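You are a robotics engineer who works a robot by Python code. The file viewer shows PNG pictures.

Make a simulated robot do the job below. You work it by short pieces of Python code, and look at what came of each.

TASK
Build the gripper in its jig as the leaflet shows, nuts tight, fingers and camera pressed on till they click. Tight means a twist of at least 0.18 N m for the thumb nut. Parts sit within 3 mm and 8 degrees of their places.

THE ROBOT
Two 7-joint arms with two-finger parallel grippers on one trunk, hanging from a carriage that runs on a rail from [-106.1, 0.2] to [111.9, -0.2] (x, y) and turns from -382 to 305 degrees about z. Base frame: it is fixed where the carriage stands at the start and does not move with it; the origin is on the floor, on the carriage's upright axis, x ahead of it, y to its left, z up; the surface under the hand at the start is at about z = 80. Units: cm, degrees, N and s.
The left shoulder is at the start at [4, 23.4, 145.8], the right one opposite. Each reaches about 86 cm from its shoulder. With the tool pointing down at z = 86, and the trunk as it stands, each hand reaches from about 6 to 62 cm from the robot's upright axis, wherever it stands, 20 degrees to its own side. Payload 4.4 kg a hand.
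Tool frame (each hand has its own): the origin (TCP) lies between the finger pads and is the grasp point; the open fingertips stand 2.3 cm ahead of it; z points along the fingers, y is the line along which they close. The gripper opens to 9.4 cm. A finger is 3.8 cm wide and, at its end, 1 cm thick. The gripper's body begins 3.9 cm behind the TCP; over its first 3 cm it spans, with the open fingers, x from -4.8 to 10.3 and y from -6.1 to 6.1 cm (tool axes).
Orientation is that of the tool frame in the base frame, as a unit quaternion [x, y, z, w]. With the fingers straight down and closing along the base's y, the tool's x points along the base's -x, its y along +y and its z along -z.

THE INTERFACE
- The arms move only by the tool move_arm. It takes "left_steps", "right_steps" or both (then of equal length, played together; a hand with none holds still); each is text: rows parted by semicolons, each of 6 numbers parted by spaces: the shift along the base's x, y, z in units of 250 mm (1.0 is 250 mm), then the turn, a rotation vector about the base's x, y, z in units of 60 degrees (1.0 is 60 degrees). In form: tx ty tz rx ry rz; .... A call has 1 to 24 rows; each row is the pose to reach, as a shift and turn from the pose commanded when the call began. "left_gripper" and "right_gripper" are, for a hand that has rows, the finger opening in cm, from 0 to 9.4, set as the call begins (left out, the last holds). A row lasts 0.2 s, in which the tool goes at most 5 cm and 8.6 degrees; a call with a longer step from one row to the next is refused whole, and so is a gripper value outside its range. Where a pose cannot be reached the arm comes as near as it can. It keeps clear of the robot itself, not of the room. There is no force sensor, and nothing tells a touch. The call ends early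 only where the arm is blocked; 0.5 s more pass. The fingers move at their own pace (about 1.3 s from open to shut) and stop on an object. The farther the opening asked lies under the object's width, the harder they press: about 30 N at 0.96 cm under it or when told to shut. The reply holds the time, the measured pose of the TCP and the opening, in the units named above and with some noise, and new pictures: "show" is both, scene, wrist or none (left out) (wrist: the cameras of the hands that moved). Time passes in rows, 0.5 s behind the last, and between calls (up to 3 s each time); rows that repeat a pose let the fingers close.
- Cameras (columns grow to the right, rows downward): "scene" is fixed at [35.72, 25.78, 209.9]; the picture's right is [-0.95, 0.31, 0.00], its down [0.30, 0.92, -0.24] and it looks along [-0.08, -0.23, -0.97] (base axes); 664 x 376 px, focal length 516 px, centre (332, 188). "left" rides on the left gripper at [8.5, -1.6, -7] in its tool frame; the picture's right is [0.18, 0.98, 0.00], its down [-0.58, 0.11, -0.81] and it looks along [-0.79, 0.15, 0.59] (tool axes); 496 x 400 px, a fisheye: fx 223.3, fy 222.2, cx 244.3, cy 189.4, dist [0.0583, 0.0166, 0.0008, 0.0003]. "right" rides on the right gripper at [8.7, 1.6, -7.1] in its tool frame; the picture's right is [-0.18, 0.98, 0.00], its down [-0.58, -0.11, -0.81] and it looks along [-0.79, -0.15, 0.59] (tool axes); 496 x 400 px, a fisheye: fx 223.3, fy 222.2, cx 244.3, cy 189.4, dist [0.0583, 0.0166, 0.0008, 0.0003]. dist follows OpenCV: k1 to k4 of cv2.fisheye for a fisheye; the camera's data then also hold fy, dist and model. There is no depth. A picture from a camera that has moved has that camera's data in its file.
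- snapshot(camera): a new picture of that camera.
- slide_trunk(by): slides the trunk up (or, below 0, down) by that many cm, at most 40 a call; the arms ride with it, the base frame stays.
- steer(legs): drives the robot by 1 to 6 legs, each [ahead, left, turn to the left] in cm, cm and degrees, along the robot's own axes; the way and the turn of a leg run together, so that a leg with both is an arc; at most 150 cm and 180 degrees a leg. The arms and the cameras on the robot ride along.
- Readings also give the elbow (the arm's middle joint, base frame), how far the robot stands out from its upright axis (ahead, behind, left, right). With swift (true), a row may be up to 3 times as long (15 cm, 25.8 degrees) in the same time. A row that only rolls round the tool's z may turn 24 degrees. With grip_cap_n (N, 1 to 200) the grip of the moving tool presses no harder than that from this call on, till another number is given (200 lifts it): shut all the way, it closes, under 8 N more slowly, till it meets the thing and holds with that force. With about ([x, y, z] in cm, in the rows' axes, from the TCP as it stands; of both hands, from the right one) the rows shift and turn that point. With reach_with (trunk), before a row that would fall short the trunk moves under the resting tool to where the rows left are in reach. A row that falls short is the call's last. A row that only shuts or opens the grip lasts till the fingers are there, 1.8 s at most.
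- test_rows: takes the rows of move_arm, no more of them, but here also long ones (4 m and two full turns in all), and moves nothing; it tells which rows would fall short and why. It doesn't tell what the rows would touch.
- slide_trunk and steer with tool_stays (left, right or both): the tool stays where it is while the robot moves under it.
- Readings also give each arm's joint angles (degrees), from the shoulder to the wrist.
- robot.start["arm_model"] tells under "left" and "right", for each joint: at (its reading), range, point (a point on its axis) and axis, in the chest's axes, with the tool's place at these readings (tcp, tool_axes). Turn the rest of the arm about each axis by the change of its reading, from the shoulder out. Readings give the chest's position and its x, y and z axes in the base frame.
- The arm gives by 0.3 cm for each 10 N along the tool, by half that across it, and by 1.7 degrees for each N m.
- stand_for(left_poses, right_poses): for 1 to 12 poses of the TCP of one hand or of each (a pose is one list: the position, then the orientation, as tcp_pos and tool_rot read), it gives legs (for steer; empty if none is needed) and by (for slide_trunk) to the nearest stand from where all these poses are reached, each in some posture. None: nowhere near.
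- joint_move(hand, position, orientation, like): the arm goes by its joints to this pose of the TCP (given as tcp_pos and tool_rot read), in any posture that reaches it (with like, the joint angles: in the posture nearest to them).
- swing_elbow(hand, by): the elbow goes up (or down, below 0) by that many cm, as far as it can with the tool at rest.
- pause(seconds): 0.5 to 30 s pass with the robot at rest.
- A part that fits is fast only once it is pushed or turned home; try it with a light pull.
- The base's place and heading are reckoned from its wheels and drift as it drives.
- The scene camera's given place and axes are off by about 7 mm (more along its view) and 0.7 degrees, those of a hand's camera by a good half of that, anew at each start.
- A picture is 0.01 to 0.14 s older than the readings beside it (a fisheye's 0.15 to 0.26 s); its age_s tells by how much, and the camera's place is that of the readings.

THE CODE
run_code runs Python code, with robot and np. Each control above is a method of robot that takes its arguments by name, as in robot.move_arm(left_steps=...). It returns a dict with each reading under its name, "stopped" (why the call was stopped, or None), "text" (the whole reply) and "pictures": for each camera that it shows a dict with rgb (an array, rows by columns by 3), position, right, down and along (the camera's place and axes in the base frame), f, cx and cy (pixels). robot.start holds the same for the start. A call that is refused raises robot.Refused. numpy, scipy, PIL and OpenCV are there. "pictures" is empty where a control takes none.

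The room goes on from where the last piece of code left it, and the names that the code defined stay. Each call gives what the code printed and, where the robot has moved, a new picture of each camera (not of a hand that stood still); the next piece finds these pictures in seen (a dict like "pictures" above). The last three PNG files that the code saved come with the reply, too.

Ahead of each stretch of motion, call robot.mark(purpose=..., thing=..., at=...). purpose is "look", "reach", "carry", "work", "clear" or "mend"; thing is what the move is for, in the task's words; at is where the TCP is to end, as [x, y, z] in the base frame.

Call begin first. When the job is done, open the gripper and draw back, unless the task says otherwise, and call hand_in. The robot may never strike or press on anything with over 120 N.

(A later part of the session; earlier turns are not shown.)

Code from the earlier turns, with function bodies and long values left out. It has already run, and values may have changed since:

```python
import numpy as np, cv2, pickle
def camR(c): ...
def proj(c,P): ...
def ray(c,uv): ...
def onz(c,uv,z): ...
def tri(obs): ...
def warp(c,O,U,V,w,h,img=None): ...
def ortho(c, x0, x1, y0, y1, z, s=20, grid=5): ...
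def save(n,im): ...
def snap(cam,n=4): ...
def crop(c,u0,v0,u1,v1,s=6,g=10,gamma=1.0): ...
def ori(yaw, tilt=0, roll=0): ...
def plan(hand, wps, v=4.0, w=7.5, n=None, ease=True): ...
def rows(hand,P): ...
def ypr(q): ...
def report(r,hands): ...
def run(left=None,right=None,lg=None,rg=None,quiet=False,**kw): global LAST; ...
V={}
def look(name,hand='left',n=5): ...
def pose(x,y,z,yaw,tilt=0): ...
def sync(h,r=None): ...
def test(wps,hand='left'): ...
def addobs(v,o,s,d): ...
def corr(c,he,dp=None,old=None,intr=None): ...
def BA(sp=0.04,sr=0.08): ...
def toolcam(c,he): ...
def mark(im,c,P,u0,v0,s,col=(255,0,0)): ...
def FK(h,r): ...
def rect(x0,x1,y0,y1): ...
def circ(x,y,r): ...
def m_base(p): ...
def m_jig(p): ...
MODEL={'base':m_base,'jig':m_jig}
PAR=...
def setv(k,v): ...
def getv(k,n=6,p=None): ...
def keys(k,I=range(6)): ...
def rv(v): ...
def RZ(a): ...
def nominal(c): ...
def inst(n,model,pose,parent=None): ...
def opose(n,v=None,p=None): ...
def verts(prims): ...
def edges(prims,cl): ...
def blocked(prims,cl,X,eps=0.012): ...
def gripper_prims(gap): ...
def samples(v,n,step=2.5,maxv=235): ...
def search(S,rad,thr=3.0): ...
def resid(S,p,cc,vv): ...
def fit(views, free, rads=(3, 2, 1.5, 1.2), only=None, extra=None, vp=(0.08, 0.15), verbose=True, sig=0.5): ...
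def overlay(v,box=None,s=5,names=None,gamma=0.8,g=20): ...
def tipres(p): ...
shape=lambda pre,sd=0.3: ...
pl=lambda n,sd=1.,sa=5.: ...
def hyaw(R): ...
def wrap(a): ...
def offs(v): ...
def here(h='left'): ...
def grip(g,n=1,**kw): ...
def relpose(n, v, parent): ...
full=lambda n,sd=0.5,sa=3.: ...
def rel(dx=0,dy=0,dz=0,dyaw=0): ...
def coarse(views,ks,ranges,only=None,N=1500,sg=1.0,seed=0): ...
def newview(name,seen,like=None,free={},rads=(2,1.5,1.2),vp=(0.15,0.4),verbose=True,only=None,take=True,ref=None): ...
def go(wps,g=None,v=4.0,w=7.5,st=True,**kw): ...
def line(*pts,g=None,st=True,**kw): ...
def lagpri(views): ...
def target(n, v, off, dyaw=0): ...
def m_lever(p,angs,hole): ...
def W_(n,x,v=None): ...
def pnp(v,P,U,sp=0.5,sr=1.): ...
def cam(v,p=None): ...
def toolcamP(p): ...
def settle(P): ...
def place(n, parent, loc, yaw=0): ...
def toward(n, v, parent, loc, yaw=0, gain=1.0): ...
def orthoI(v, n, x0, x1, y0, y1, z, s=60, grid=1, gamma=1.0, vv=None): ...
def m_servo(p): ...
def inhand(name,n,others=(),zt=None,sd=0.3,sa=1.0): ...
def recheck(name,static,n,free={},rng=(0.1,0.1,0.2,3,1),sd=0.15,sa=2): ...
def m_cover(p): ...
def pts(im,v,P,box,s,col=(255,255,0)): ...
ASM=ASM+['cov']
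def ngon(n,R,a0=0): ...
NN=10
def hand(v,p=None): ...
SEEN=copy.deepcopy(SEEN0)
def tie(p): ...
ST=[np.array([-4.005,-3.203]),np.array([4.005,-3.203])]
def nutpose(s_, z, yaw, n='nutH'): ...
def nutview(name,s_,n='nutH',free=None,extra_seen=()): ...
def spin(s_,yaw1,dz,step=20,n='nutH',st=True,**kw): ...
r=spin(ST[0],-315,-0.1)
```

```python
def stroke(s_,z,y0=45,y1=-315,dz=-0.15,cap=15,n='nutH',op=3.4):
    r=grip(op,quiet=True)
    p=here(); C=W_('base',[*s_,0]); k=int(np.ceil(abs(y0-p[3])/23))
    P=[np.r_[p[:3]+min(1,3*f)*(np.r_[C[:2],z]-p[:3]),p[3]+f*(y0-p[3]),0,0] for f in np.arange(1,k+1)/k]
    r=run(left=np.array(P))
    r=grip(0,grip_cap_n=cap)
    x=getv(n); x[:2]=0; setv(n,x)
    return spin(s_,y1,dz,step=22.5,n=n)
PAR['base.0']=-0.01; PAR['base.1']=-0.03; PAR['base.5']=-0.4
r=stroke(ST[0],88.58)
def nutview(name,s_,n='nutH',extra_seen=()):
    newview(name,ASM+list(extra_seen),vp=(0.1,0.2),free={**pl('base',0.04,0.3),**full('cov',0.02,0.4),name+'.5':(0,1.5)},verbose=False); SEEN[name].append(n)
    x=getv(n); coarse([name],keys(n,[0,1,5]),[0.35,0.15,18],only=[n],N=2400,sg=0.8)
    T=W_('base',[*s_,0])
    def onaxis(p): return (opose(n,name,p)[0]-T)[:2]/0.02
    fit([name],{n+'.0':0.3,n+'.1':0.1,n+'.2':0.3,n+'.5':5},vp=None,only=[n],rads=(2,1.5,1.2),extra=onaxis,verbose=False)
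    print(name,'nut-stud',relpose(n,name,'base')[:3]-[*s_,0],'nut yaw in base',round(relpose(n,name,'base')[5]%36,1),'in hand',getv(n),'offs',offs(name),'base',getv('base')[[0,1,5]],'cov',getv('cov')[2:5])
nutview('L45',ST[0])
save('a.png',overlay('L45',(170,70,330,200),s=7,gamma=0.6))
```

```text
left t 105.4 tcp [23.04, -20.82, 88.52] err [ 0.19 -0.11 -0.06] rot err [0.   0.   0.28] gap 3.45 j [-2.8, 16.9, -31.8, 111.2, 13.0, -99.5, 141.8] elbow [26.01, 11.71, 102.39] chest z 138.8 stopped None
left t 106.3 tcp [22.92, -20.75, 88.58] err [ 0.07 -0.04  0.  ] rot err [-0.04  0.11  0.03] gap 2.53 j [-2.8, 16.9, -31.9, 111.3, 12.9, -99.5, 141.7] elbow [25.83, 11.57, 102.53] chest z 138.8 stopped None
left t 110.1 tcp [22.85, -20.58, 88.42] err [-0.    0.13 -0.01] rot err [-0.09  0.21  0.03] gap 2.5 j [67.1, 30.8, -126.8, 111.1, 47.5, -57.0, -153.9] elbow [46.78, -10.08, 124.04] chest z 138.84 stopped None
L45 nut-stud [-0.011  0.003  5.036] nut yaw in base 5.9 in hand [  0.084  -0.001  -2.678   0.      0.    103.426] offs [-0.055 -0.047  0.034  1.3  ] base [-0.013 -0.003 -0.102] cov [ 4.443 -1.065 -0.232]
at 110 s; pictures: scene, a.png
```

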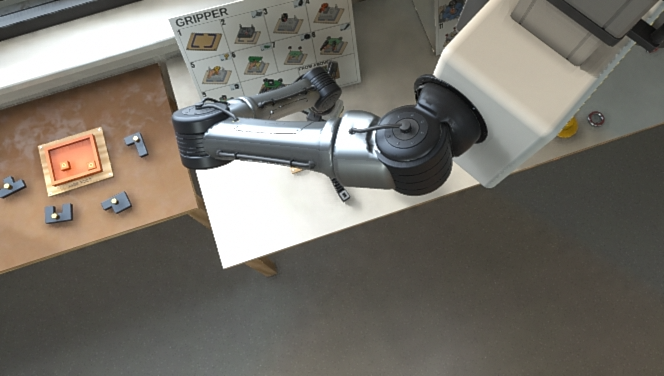

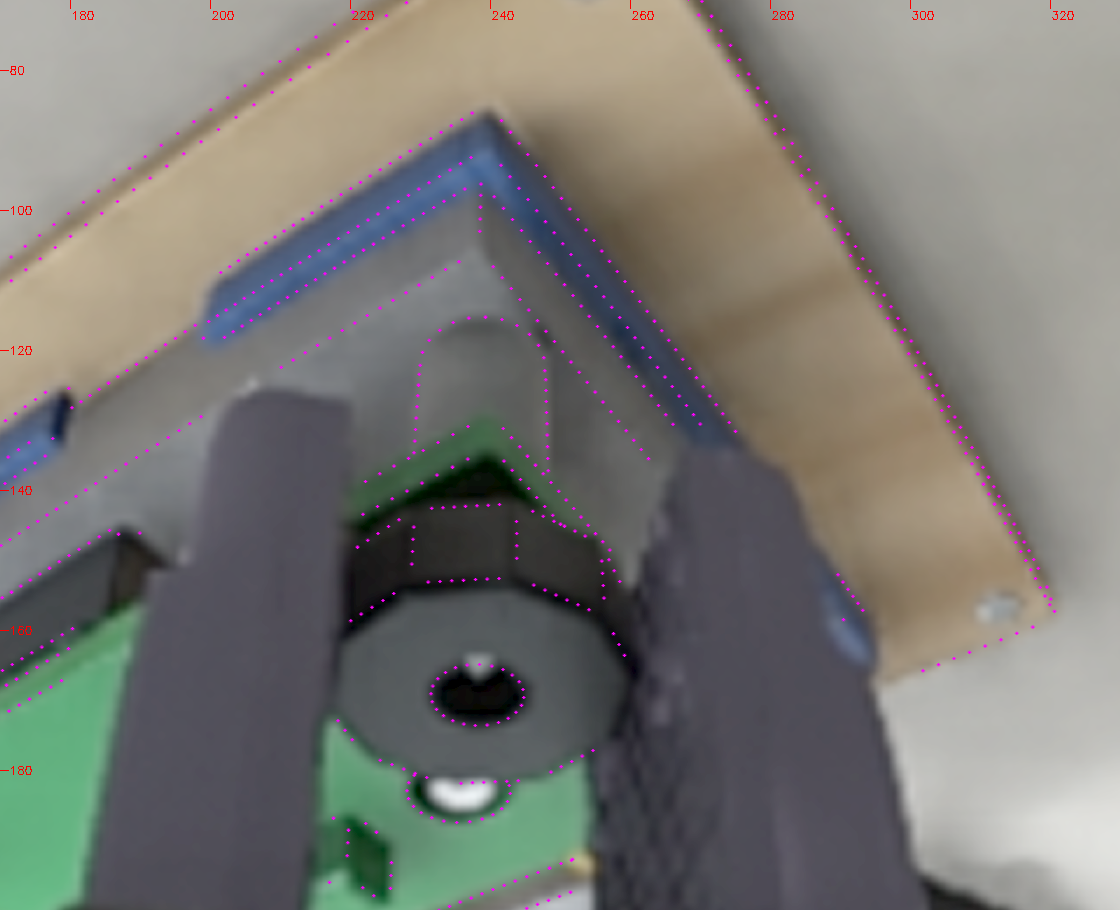

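```python
r=stroke(ST[0],88.45)
nutview('L46',ST[0])
save('a.png',overlay('L46',(170,70,330,200),s=7,gamma=0.6))
```

```text
left t 114.6 tcp [22.84, -20.53, 88.45] err [-0.03  0.17  0.  ] rot err [-0.15  0.06  0.18] gap 3.41 j [-3.1, 16.9, -31.8, 111.3, 12.9, -99.1, 141.8] elbow [25.92, 11.76, 102.32] chest z 138.82 stopped None
left t 115.7 tcp [22.88, -20.54, 88.46] err [0.01 0.16 0.01] rot err [-0.15  0.06  0.18] gap 2.53 j [-3.0, 17.0, -31.8, 111.3, 12.9, -99.1, 141.8] elbow [25.92, 11.76, 102.32] chest z 138.82 stopped None
left t 119.5 tcp [23.01, -20.81, 88.41] err [ 0.14 -0.11  0.11] rot err [ 0.02  0.26 -0.33] gap 2.53 j [67.7, 30.7, -127.5, 111.2, 47.7, -56.4, -153.9] elbow [47.07, -10.23, 124.13] chest z 138.74 stopped None
L46 nut-stud [-0.006 -0.004  4.953] nut yaw in base 5.3 in hand [  0.019   0.     -2.682   0.      0.    102.013] offs [ 0.033 -0.019  0.084  2.199] base [ 0.027 -0.004 -0.053] cov [ 4.449 -1.115 -0.319]
at 119 s; pictures: scene, a.png
```

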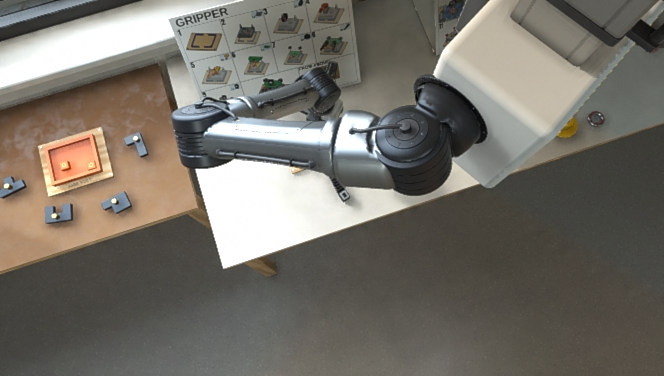

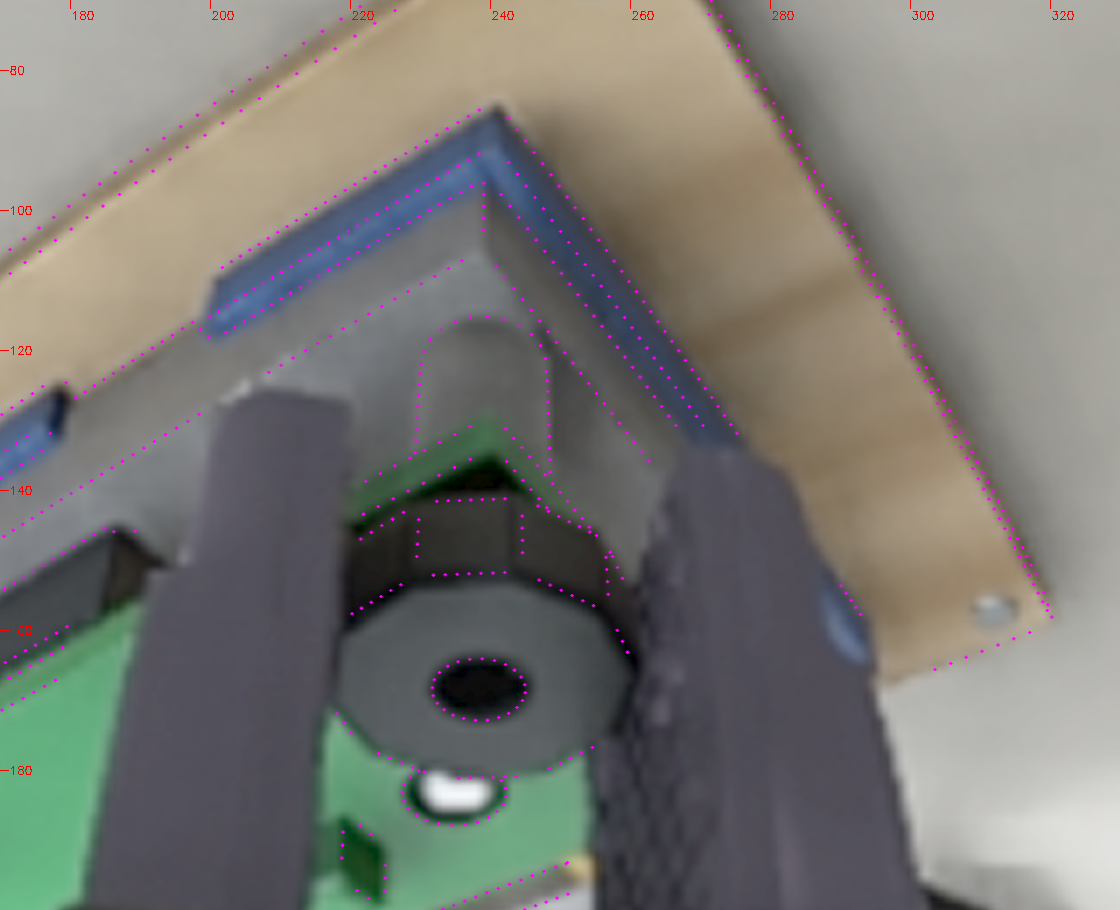

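```python
r=stroke(ST[0],88.37,dz=-0.1)
nutview('L47',ST[0])
save('a.png',overlay('L47',(170,70,330,200),s=7,gamma=0.6))
```

```text
left t 124.1 tcp [22.94, -20.71, 88.31] err [ 0.03 -0.01 -0.06] rot err [0.   0.   0.18] gap 3.42 j [-2.8, 17.2, -32.0, 111.1, 13.3, -99.1, 142.0] elbow [26.17, 11.67, 102.58] chest z 138.77 stopped None
left t 125.1 tcp [22.91, -20.74, 88.27] err [-0.   -0.04 -0.1 ] rot err [-0.04  0.11  0.18] gap 2.54 j [-2.8, 17.2, -32.1, 111.0, 13.3, -99.0, 142.0] elbow [26.33, 11.55, 102.44] chest z 138.77 stopped None
left t 129.4 tcp [22.9, -20.74, 88.25] err [-0.01 -0.04 -0.02] rot err [0.12 0.3  0.28] gap 2.51 j [67.1, 30.8, -126.8, 110.9, 47.7, -56.6, -153.8] elbow [46.6, -9.85, 124.04] chest z 138.74 stopped None
L47 nut-stud [-0.009  0.     4.854] nut yaw in base 0.6 in hand [ 0.049  0.005 -2.652  0.     0.    98.123] offs [-0.065 -0.011 -0.014  1.204] base [-0.006  0.007 -0.177] cov [ 4.477 -0.196 -0.179]
at 129 s; pictures: scene, a.png
```

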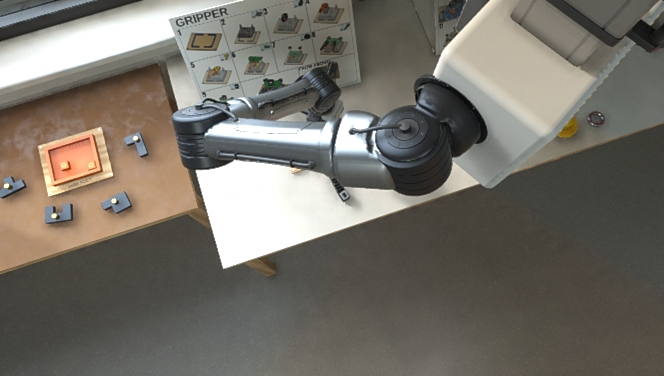

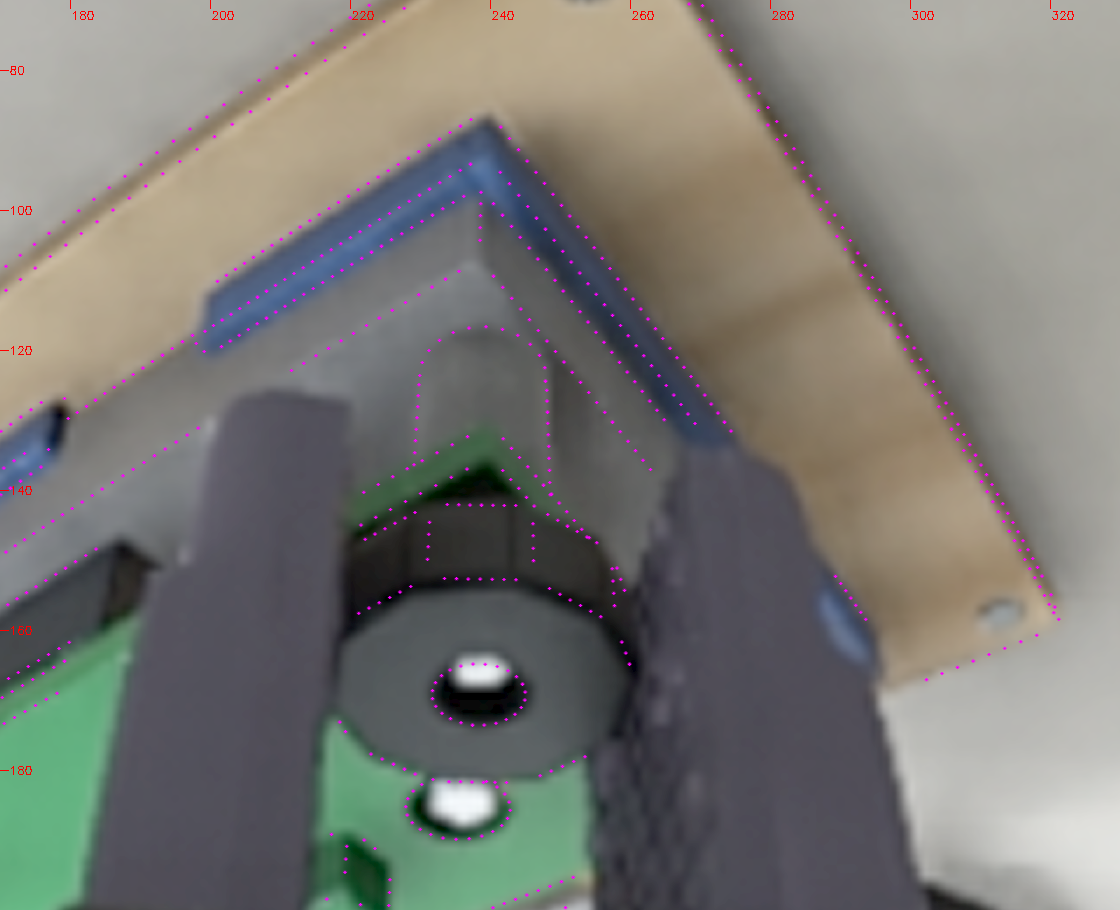

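```python
r=stroke(ST[0],88.3,y0=-135,y1=-261,dz=-0.02)
nutview('L48',ST[0])
save('a.png',np.hstack([crop(V['L48'],200,120,280,190,s=9,gamma=0.5),crop(V['L47'],200,120,280,190,s=9,gamma=0.5)]))
```

```text
left t 133.1 tcp [22.97, -20.75, 88.19] err [ 0.1  -0.06 -0.11] rot err [-0.02 -0.26  0.18] gap 3.43 j [31.8, 38.2, -81.1, 111.0, 37.5, -80.4, -0.1] elbow [43.71, 3.36, 112.42] chest z 138.76 stopped None
left t 134.0 tcp [22.98, -20.72, 88.19] err [ 0.11 -0.03 -0.11] rot err [ 0.09 -0.21  0.18] gap 2.53 j [31.8, 38.2, -81.1, 111.0, 37.5, -80.4, -0.1] elbow [43.71, 3.36, 112.42] chest z 138.76 stopped None
left t 135.9 tcp [22.85, -20.72, 88.21] err [-0.02 -0.03 -0.07] rot err [-0.16 -0.01  0.24] gap 2.62 j [57.2, 35.5, -113.7, 110.9, 45.2, -64.7, -107.8] elbow [47.08, -5.72, 120.12] chest z 138.79 stopped None
L48 nut-stud [0.008 0.001 4.866] nut yaw in base 35.6 in hand [ 0.098 -0.013 -2.59   0.     0.    78.792] offs [-0.    -0.019 -0.074  1.211] base [ 0.004  0.044 -0.57 ] cov [ 4.487  0.136 -0.294]
at 136 s; pictures: scene, left, a.png
```

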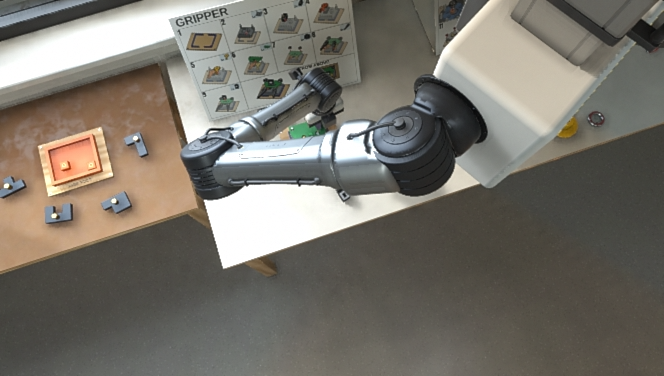

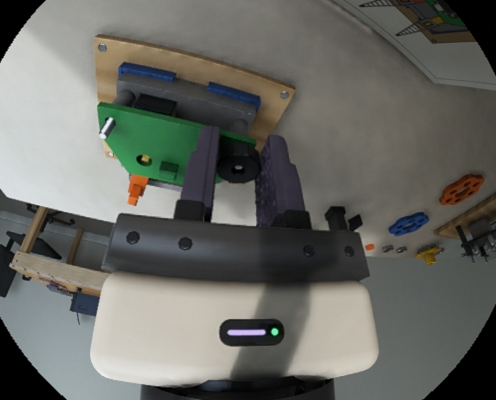

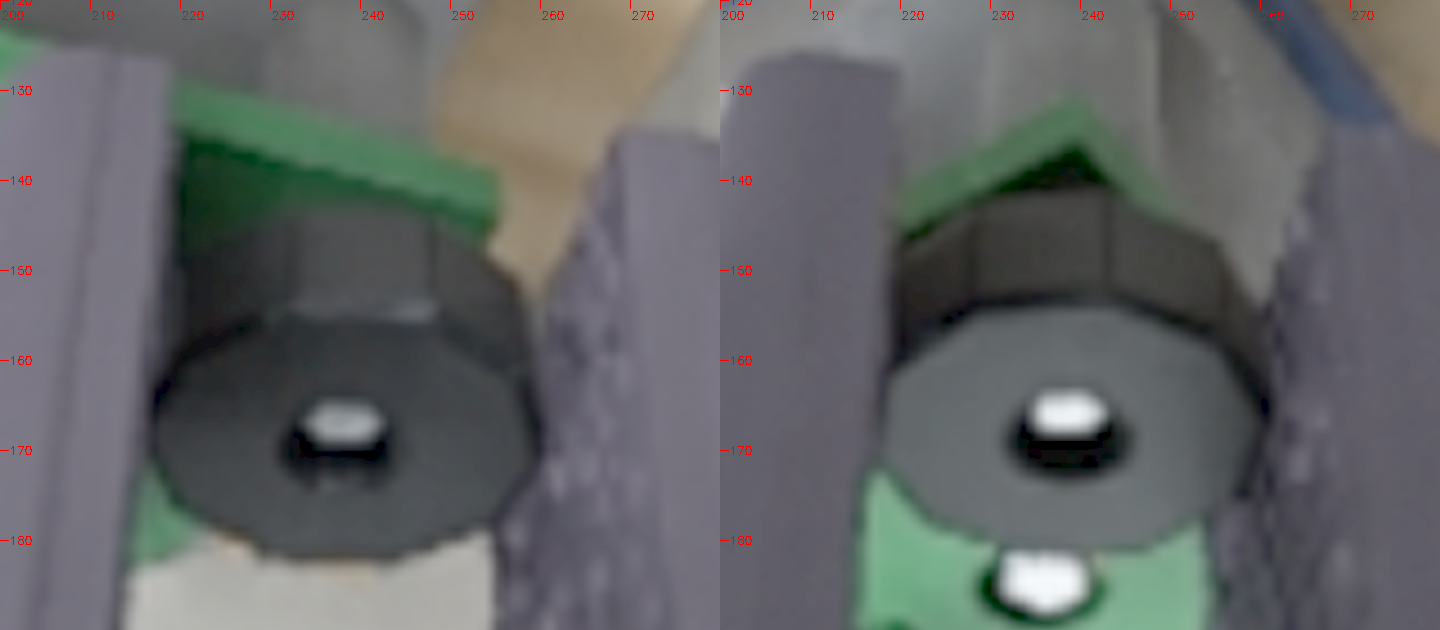

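```python
robot.mark(purpose='clear',thing='thumb nut',at=list(here()[:3]+[0,0,3]))
r=grip(3.6,grip_cap_n=200)
inst('nutA','nut',[*ST[0],4.855,0,0,2],'base'); ASM=ASM+['nutA']
robot.mark(purpose='reach',thing='second thumb nut',at=[5.2,-2.9,82.6])
p=here(); wp=[(p[0],p[1],91,p[3]+6),(14,-11,91.5,-180),(5.3,-2.9,86.5,-110)]; print(test(wp))
r=go(wp,v=3.5,w=8)
look('L49'); hand('L49'); SEEN['L49']=[]
save('a.png',crop(V['L49'],100,40,330,230,s=5.5,gamma=0.6,g=20))
```

```text
left t 136.7 tcp [22.9, -20.73, 88.31] err [ 0.03 -0.04  0.03] rot err [-0.07 -0.09 -0.08] gap 3.59 j [57.3, 35.5, -113.8, 111.0, 45.3, -64.7, -108.2] elbow [47.35, -5.59, 120.68] chest z 138.79 stopped None
every row is in reach
left t 141.6 tcp [5.4, -2.95, 86.47] err [ 0.1  -0.05 -0.03] rot err [-0.09 -0.07 -0.11] gap 3.59 j [1.4, 31.1, -85.3, 122.1, 3.8, -91.2, 36.9] elbow [32.94, 15.19, 105.19] chest z 138.79 stopped None
at 142 s; pictures: scene, left, a.png
```

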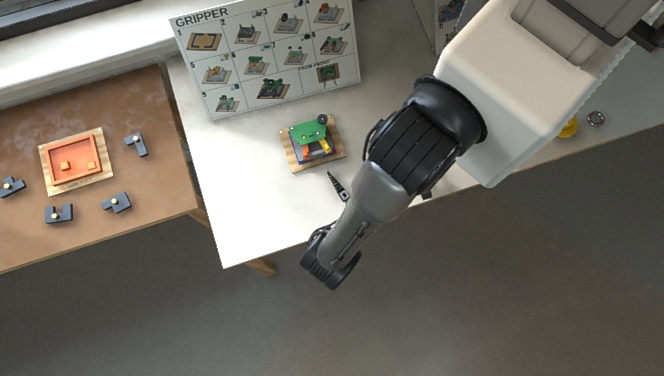

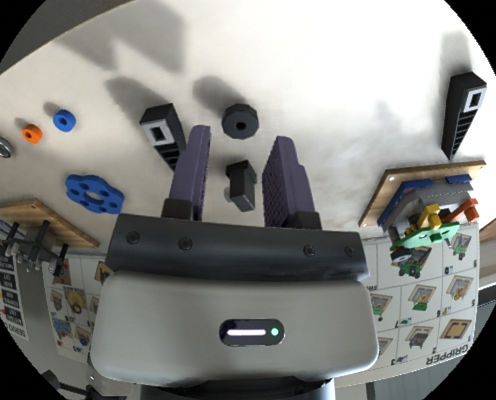

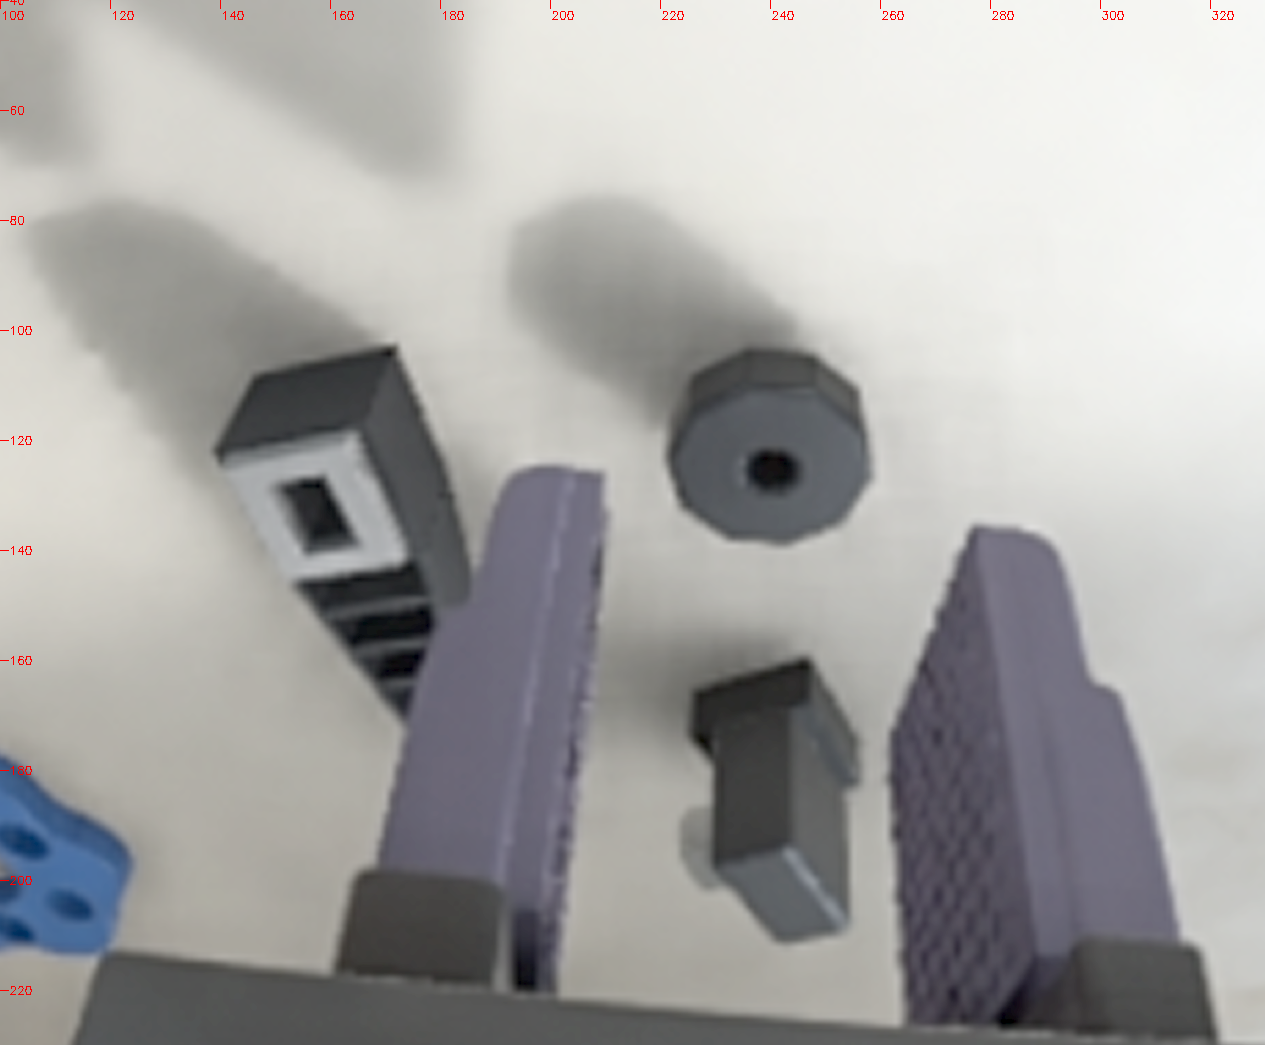

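```python
SEEN['L49']=list(ASM); coarse(['L49'],keys('L49',[0,1,2,5]),[0.2,0.2,0.2,0.5]); fit(['L49'],{},vp=(0.06,0.12),rads=(2,1.5,1.2))
MODEL['nut']=lambda p:[(ngon(NN,p['n.R']),p['n.z0'],p['n.z1'],'tbvo'),(circ(0,0,p['n.r']),p['n.h'],p['n.h'],'t')]
PAR['n.z1']=1.5
inst('nutB0','nut',[5.3,-2.8,0,0,0,0]); SEEN['L49'].append('nutB0')
print(coarse(['L49'],keys('nutB0',[0,1,5]),[0.6,0.6,18],only=['nutB0'],N=4000,sg=0.8))
fit(['L49'],{**pl('nutB0'),'n.R':(1.335,0.015),'n.z0':0.2,'n.z1':0.2,'n.r':0.1},vp=None,only=['nutB0'],rads=(1.5,1.2))
save('a.png',overlay('L49',(210,92,270,150),s=12,gamma=0.7))
a=PAR['nutB0.5']; d=-36*np.round((a-(-110))/36); 
tg=target('nutB0',None,[0,0,-2.75],d); tg[:4]-=offs('L49'); print(tg,d)
```

```text
L49 [ 0.006  0.025  0.03   0.006 -0.118  0.006] n 554 mad 0.26
(array([ 0.198,  0.058, -4.497]), 155, 205)
nutB0.0=5.468(0.011) nutB0.1=-2.752(0.021) nutB0.5=-9.634(1.786) n.R=1.329(0.010) n.z0=0.671(0.048) n.z1=1.532(0.039) n.r=0.361(0.016)
L49 [ 0.006  0.025  0.03   0.006 -0.118  0.006] n 62 mad 0.28
[   5.394   -2.821   82.678 -118.317    0.       0.   ] -108.0
at 142 s; pictures: a.png
```

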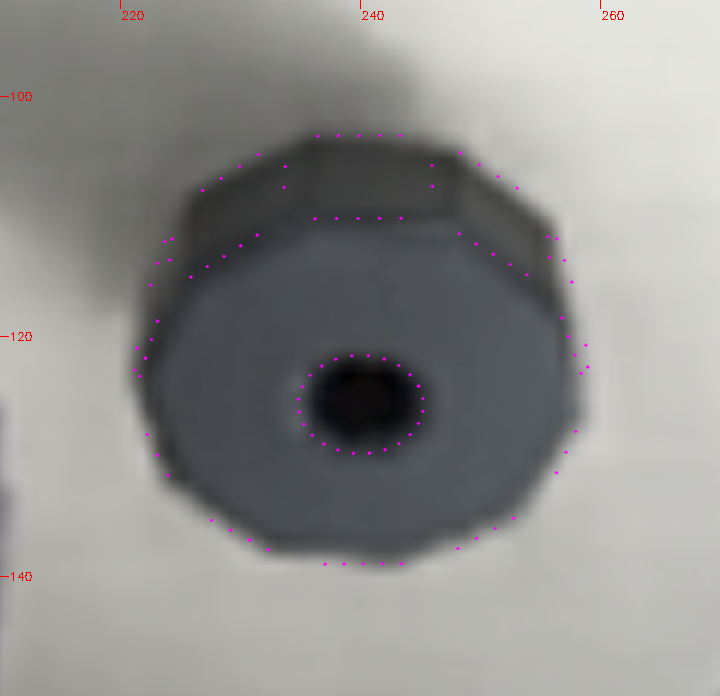

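```python
PAR['nutB0.5']=-15.5
tg=target('nutB0',None,[0,0,-2.75],-72); tg[:4]-=offs('L49'); tg[:3]+=RZ(-110)@[0.05,0,0]; print(tg)
r=go([(tg[0],tg[1],84.6,tg[3]-4),tg],v=1.0,st=False)
r=grip(0)
setv('nutH',[0,0,-2.75,0,0,108])
newview('L50',ASM,vp=(0.06,0.12),verbose=False); SEEN['L50'].append('nutH')
PAR['nutH.2']=PAR['zt']-hand('L50')[0][2]
coarse(['L50'],keys('nutH',[0,1]),[0.3,0.15],only=['nutH'],sg=0.8)
fit(['L50'],{'nutH.0':0.3,'nutH.1':0.1},vp=None,only=['nutH'],rads=(1.5,1.2)); print(getv('nutH'))
if 2.4<r['left_finger_gap']<2.56:
    PAR['nutH.0']+=0.04
    tg=nutpose(ST[1],6.55,45); print(tg)
    robot.mark(purpose='carry',thing='second thumb nut',at=list(tg[:3]-[0,0,1.3]))
    p=here(); wp=[(p[0]+0.5,p[1]-0.2,87.5,p[3]+10),(19,-10,92,-20),(tg[0]-0.8,tg[1]+0.7,91.5,40),tg]; print(test(wp))
    r=go(wp,v=3.2,w=8)
    newview('L51',ASM+['nutH'],vp=(0.07,0.15),free={**pl('base',0.04,0.3),**full('cov',0.02,0.3)})
    print(relpose('nutH','L51','base')[:3]-[*ST[1],0],offs('L51'))
    save('a.png',overlay('L51',(150,50,330,200),s=6,gamma=0.6))
```

```text
[  5.377  -2.868  82.678 -88.183   0.      0.   ]
left t 143.1 tcp [5.25, -2.85, 82.8] err [-0.13  0.02  0.12] rot err [ 0.32  0.01 -0.2 ] gap 3.59 j [-4.3, 29.7, -78.8, 114.9, 1.4, -85.2, 52.6] elbow [30.15, 17.19, 104.71] chest z 138.91 stopped None
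left t 143.9 tcp [5.27, -2.82, 82.82] err [-0.11  0.05  0.14] rot err [0.16 0.   0.13] gap 2.47 j [-4.5, 29.7, -78.6, 115.0, 1.4, -85.2, 52.8] elbow [30.26, 17.47, 105.03] chest z 138.91 stopped None
nutH.0=0.035(0.012) nutH.1=-0.005(0.014)
L50 [ 0.032  0.029  0.004 -0.015 -0.008  0.063] n 53 mad 0.34
[  0.035  -0.005  -2.838   0.      0.    108.   ]
[ 30.812 -20.758  90.137  45.      0.      0.   ]
every row is in reach
left t 148.2 tcp [30.89, -20.9, 90.09] err [ 0.08 -0.14 -0.05] rot err [-0.06 -0.15  0.03] gap 2.47 j [-3.2, 14.8, -16.7, 110.4, 13.4, -102.4, 126.7] elbow [25.41, 11.47, 101.98] chest z 138.86 stopped None
base.0=-0.062(0.012) base.1=0.045(0.007) base.5=-0.122(0.088) cov.0=0.026(0.009) cov.1=-0.066(0.012) cov.2=4.504(0.013) cov.3=0.269(0.172) cov.4=-0.242(0.233) cov.5=-0.665(0.165)
L51 [-0.083  0.122  0.098  0.113  0.163 -0.264] n 888 mad 0.28
[0.022 0.033 6.626] [-0.021  0.065  0.076  0.482]
at 148 s; pictures: scene, left, a.png
```

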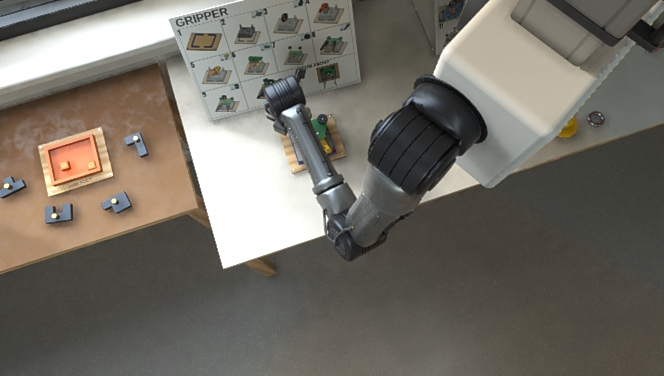

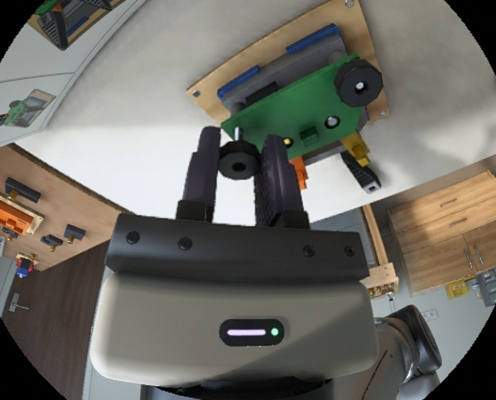

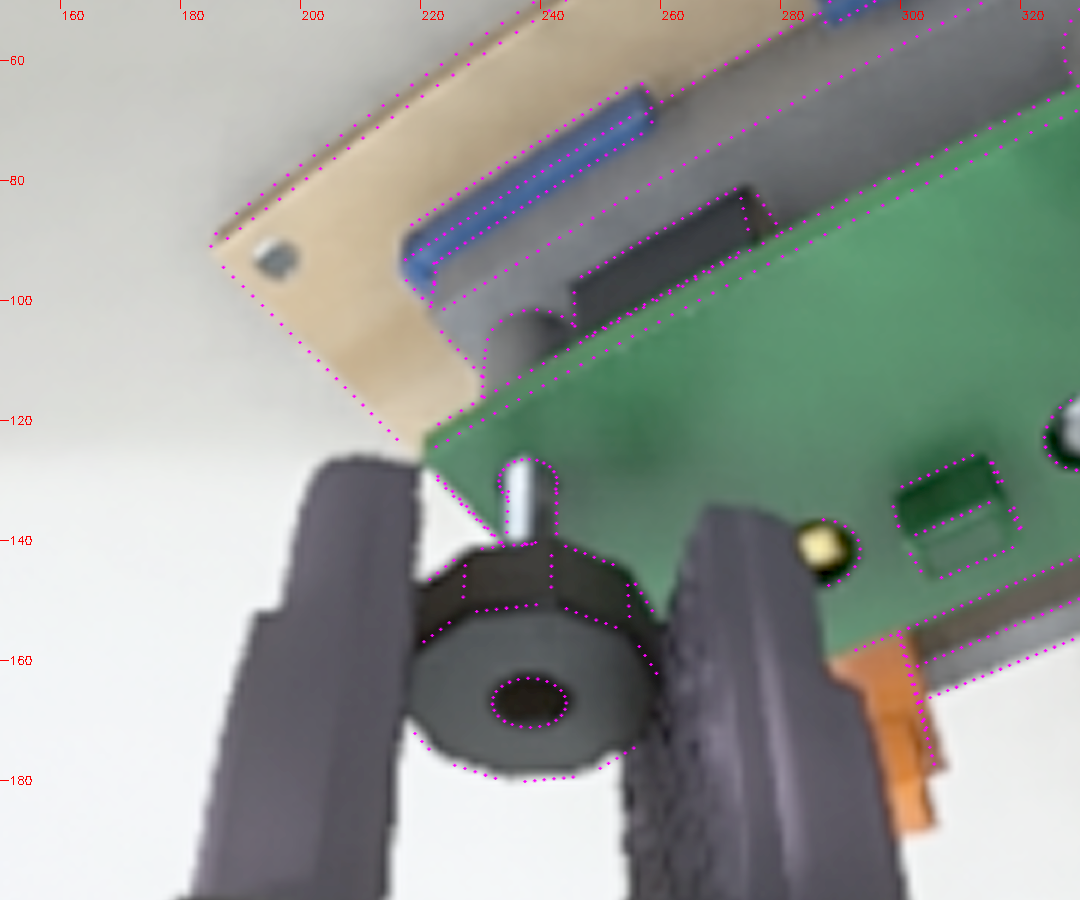

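```python
ny=relpose('nutH','L51','base')[5]; tgt=[ST[1][0]+0.01,ST[1][1]+0.015]
r=line(*[toward('nutH','L51','base',tgt+[z],ny) for z in(6.3,6.05,5.8,5.6)])
newview('L52',ASM+['nutH'],vp=(0.1,0.15),free={**pl('base',0.04,0.3)})
x=relpose('nutH','L52','base')[:3]-[*ST[1],0]; print(x,offs('L52'))
if x[2]<5.8:
    r=line(rel(0,0,(5.12-x[2])/2),rel(0,0,5.12-x[2]))
    nutview('L53',ST[1])
    save('a.png',overlay('L53',(170,70,330,200),s=7,gamma=0.6))
```

```text
left t 149.5 tcp [30.84, -20.81, 89.04] err [ 0.04 -0.03 -0.07] rot err [-0.17 -0.19 -0.33] gap 2.47 j [-3.4, 14.6, -16.8, 108.7, 13.0, -100.6, 126.3] elbow [25.01, 11.23, 102.34] chest z 138.86 stopped None
base.0=-0.070(0.012) base.1=0.045(0.007) base.5=0.026(0.076)
L52 [-0.058  0.059  0.083  0.004 -0.114  0.124] n 845 mad 0.27
[ 0.012 -0.032  5.585] [-0.032  0.036  0.061  0.595]
left t 150.2 tcp [30.89, -20.74, 88.78] err [0.09 0.04 0.13] rot err [-0.04  0.11 -0.23] gap 2.47 j [-3.4, 14.5, -16.7, 108.2, 13.2, -100.4, 126.1] elbow [25.01, 11.23, 102.34] chest z 138.87 stopped None
L53 nut-stud [ 0.    -0.004  5.223] nut yaw in base 7.2 in hand [  0.133   0.022  -2.924   0.      0.    105.973] offs [0.002 0.036 0.251 0.576] base [-0.039  0.056  0.373] cov [ 4.501  0.389 -0.328]
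at 150 s; pictures: scene, left, a.png
```

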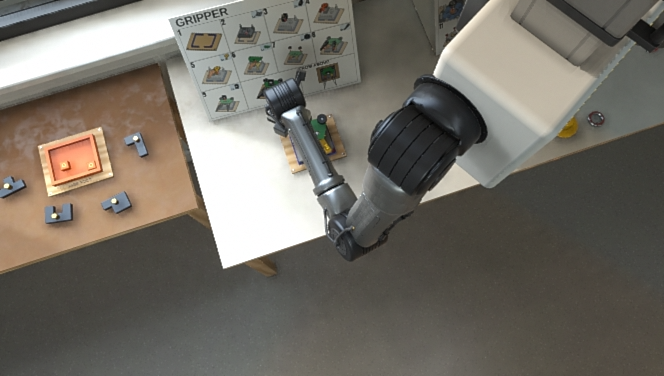

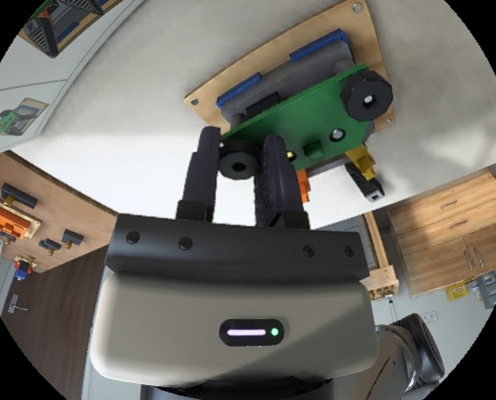

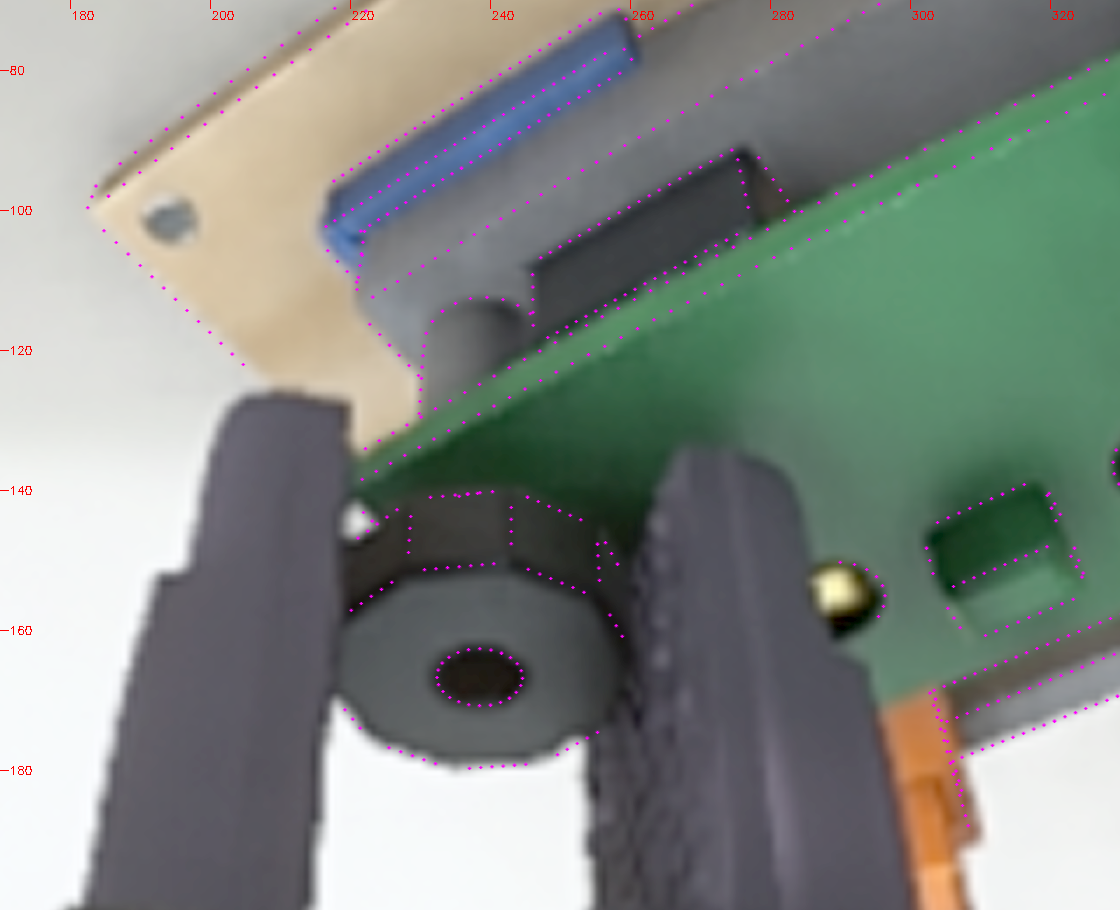

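```python
robot.mark(purpose='work',thing='second thumb nut',at=list(here()[:3]-[0,0,0.3]))
setv('nutH',[0.07,0.0,-2.88,0,0,107]); PAR['base.0']=-0.02; PAR['base.1']=0.0; PAR['base.5']=0.
print(test([nutpose(ST[1],5.15,y) for y in(-20,-80,-140,-200,-260,-300)]))
r=spin(ST[1],-300,-0.05,step=22.5,grip_cap_n=15)
nutview('L54',ST[1])
z=relpose('nutH','L54','base')[2]
if 5.0<z<5.2 and not r['stopped']:
    r=stroke(ST[1],88.62,y0=60,y1=-300,dz=-0.12)
    nutview('L55',ST[1])
    save('a.png',overlay('L55',(170,70,330,200),s=7,gamma=0.6))
```

```text
left hand would fall short: row 3, 4, 5 (row 3: the arm would meet the robot's body; short by 0.1 cm and 98.0 degrees; another posture of the arm reaches the last pose; with reach_with the robot looks for a place from which the rows are in reach)
left t 154.0 tcp [30.93, -20.81, 88.74] err [ 0.09 -0.04  0.14] rot err [0.1  0.06 0.1 ] gap 2.52 j [51.2, 45.8, -100.7, 108.0, 48.9, -65.0, -164.7] elbow [49.75, 0.98, 120.47] chest z 138.86 stopped None
L54 nut-stud [-0.    -0.002  5.105] nut yaw in base 22.2 in hand [  0.157  -0.002  -2.95    0.      0.    104.218] offs [-0.024 -0.05   0.208  2.136] base [-0.007  0.007  0.254] cov [ 4.493  0.23  -0.341]
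left t 158.4 tcp [30.79, -20.73, 88.58] err [-0.11 -0.04 -0.04] rot err [0.24 0.27 0.16] gap 3.41 j [-4.4, 10.9, -13.2, 107.7, 9.9, -100.9, 137.2] elbow [23.03, 10.75, 101.84] chest z 138.91 stopped None
left t 159.3 tcp [30.74, -20.73, 88.58] err [-0.16 -0.04 -0.04] rot err [0.2  0.11 0.  ] gap 2.53 j [-4.4, 10.9, -13.4, 107.7, 9.8, -100.8, 137.0] elbow [23.18, 10.82, 101.9] chest z 138.91 stopped None
left t 163.0 tcp [31.01, -20.7, 88.58] err [ 0.11 -0.01  0.08] rot err [-0.02  0.26  0.16] gap 2.51 j [52.5, 45.8, -102.6, 107.7, 49.4, -63.6, -164.3] elbow [49.84, 0.82, 121.01] chest z 138.83 stopped None
L55 nut-stud [ 0.008 -0.002  5.005] nut yaw in base 25.5 in hand [  0.01   -0.007  -2.735   0.      0.    106.616] offs [ 0.015  0.052 -0.011  3.228] base [0.007 0.047 0.449] cov [ 4.496  0.196 -0.244]
at 163 s; pictures: scene, left, a.png
```

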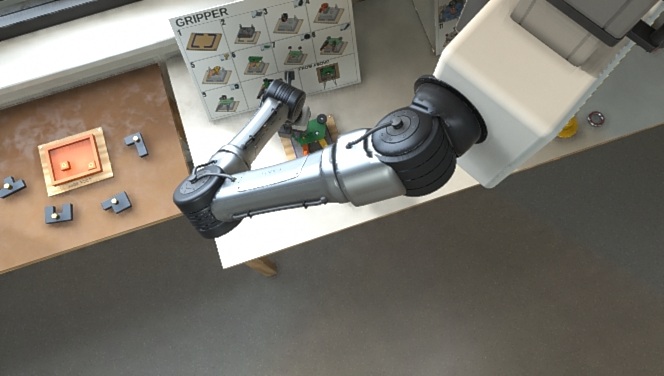

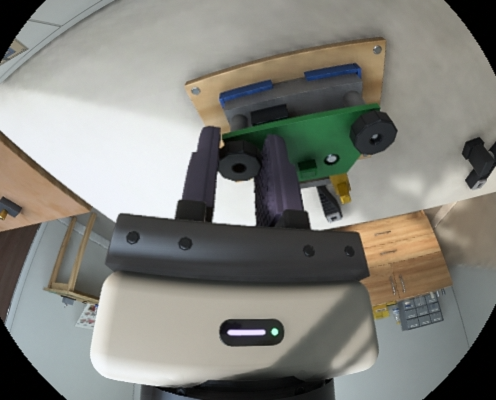

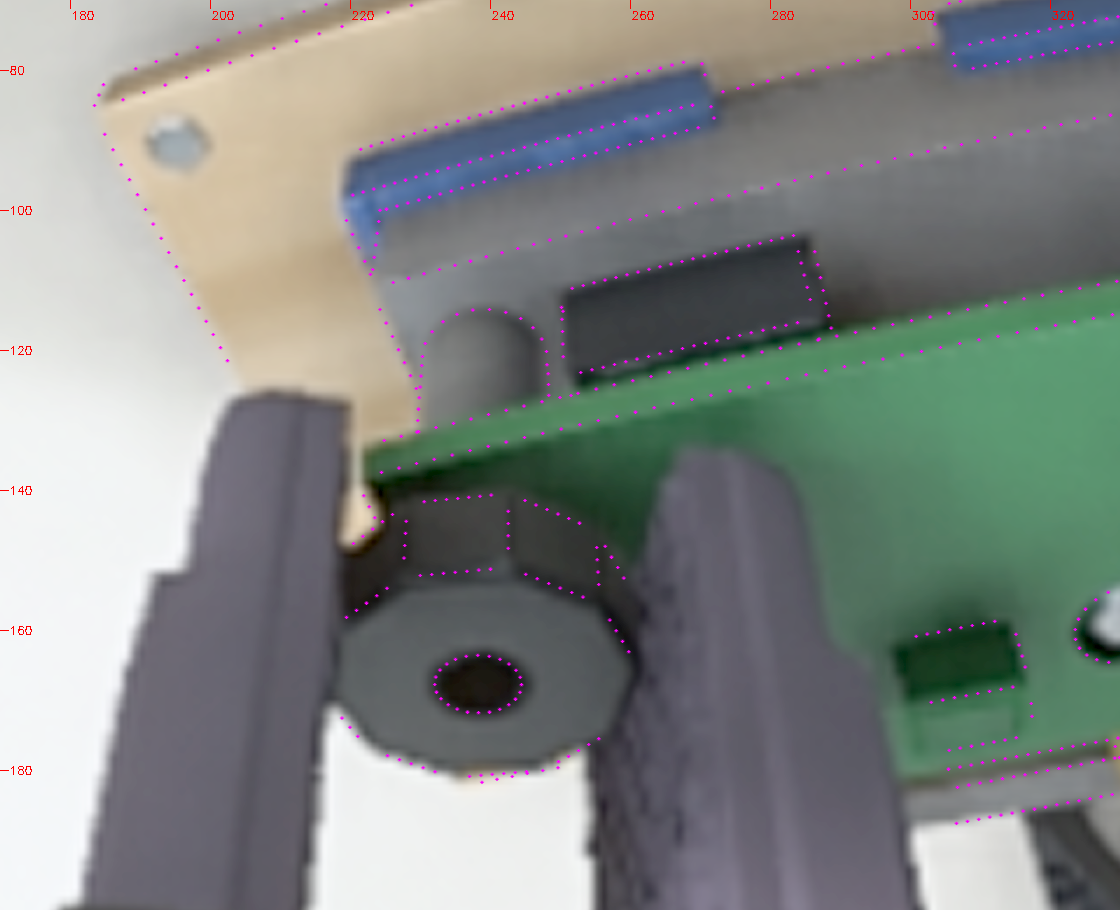

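```python
r=stroke(ST[1],88.48,y0=60,y1=-300,dz=-0.1)
nutview('L56',ST[1])
if r['left_finger_gap']<2.56:
    r=stroke(ST[1],88.38,y0=-12,y1=-282,dz=-0.06)
    nutview('L57',ST[1])
    save('a.png',np.hstack([crop(V['L57'],200,120,280,190,s=9,gamma=0.5),crop(V['L56'],200,120,280,190,s=9,gamma=0.5)]))
```

```text
left t 167.7 tcp [31.04, -20.65, 88.58] err [ 0.11 -0.02  0.1 ] rot err [-0.26 -0.02  0.  ] gap 3.42 j [-4.5, 11.6, -13.7, 107.8, 10.3, -100.0, 137.6] elbow [23.39, 11.02, 102.03] chest z 138.8 stopped None
left t 168.9 tcp [31.02, -20.65, 88.58] err [ 0.09 -0.02  0.1 ] rot err [-0.31  0.08  0.  ] gap 2.53 j [-4.5, 11.6, -13.6, 107.7, 10.4, -100.1, 137.5] elbow [23.39, 11.02, 102.03] chest z 138.8 stopped None
left t 172.7 tcp [30.92, -20.53, 88.35] err [-0.01  0.1  -0.03] rot err [-0.06  0.1   0.1 ] gap 2.53 j [52.4, 45.7, -103.1, 107.5, 49.0, -63.3, -163.9] elbow [49.55, 0.95, 121.15] chest z 138.81 stopped None
L56 nut-stud [ 0.001 -0.002  4.911] nut yaw in base 24.5 in hand [ -0.041  -0.007  -2.745   0.      0.    107.281] offs [0.024 0.055 0.026 1.57 ] base [0.029 0.066 0.408] cov [ 4.5    0.17  -0.225]
left t 177.3 tcp [30.88, -20.76, 88.39] err [-0.07 -0.14  0.01] rot err [-0.22  0.14 -0.17] gap 3.42 j [4.0, 29.3, -34.0, 107.4, 26.3, -92.9, 86.5] elbow [34.67, 11.67, 105.66] chest z 138.78 stopped None
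left t 178.4 tcp [30.89, -20.76, 88.39] err [-0.06 -0.14  0.01] rot err [-0.22  0.14 -0.17] gap 2.47 j [4.0, 29.3, -34.0, 107.4, 26.3, -92.9, 86.5] elbow [34.67, 11.67, 105.66] chest z 138.78 stopped None
left t 182.0 tcp [30.91, -20.59, 88.31] err [-0.04  0.03 -0.01] rot err [-0.36 -0.29  0.14] gap 2.47 j [49.5, 45.9, -99.2, 107.7, 47.6, -65.2, -147.0] elbow [49.4, 1.42, 119.8] chest z 138.71 stopped None
L57 nut-stud [-0.005  0.     4.882] nut yaw in base 27.8 in hand [  0.04   -0.003  -2.623   0.      0.    128.947] offs [-0.015 -0.038 -0.065  0.895] base [0.054 0.071 0.144] cov [ 4.498  0.021 -0.237]
at 182 s; pictures: scene, left, a.png
```

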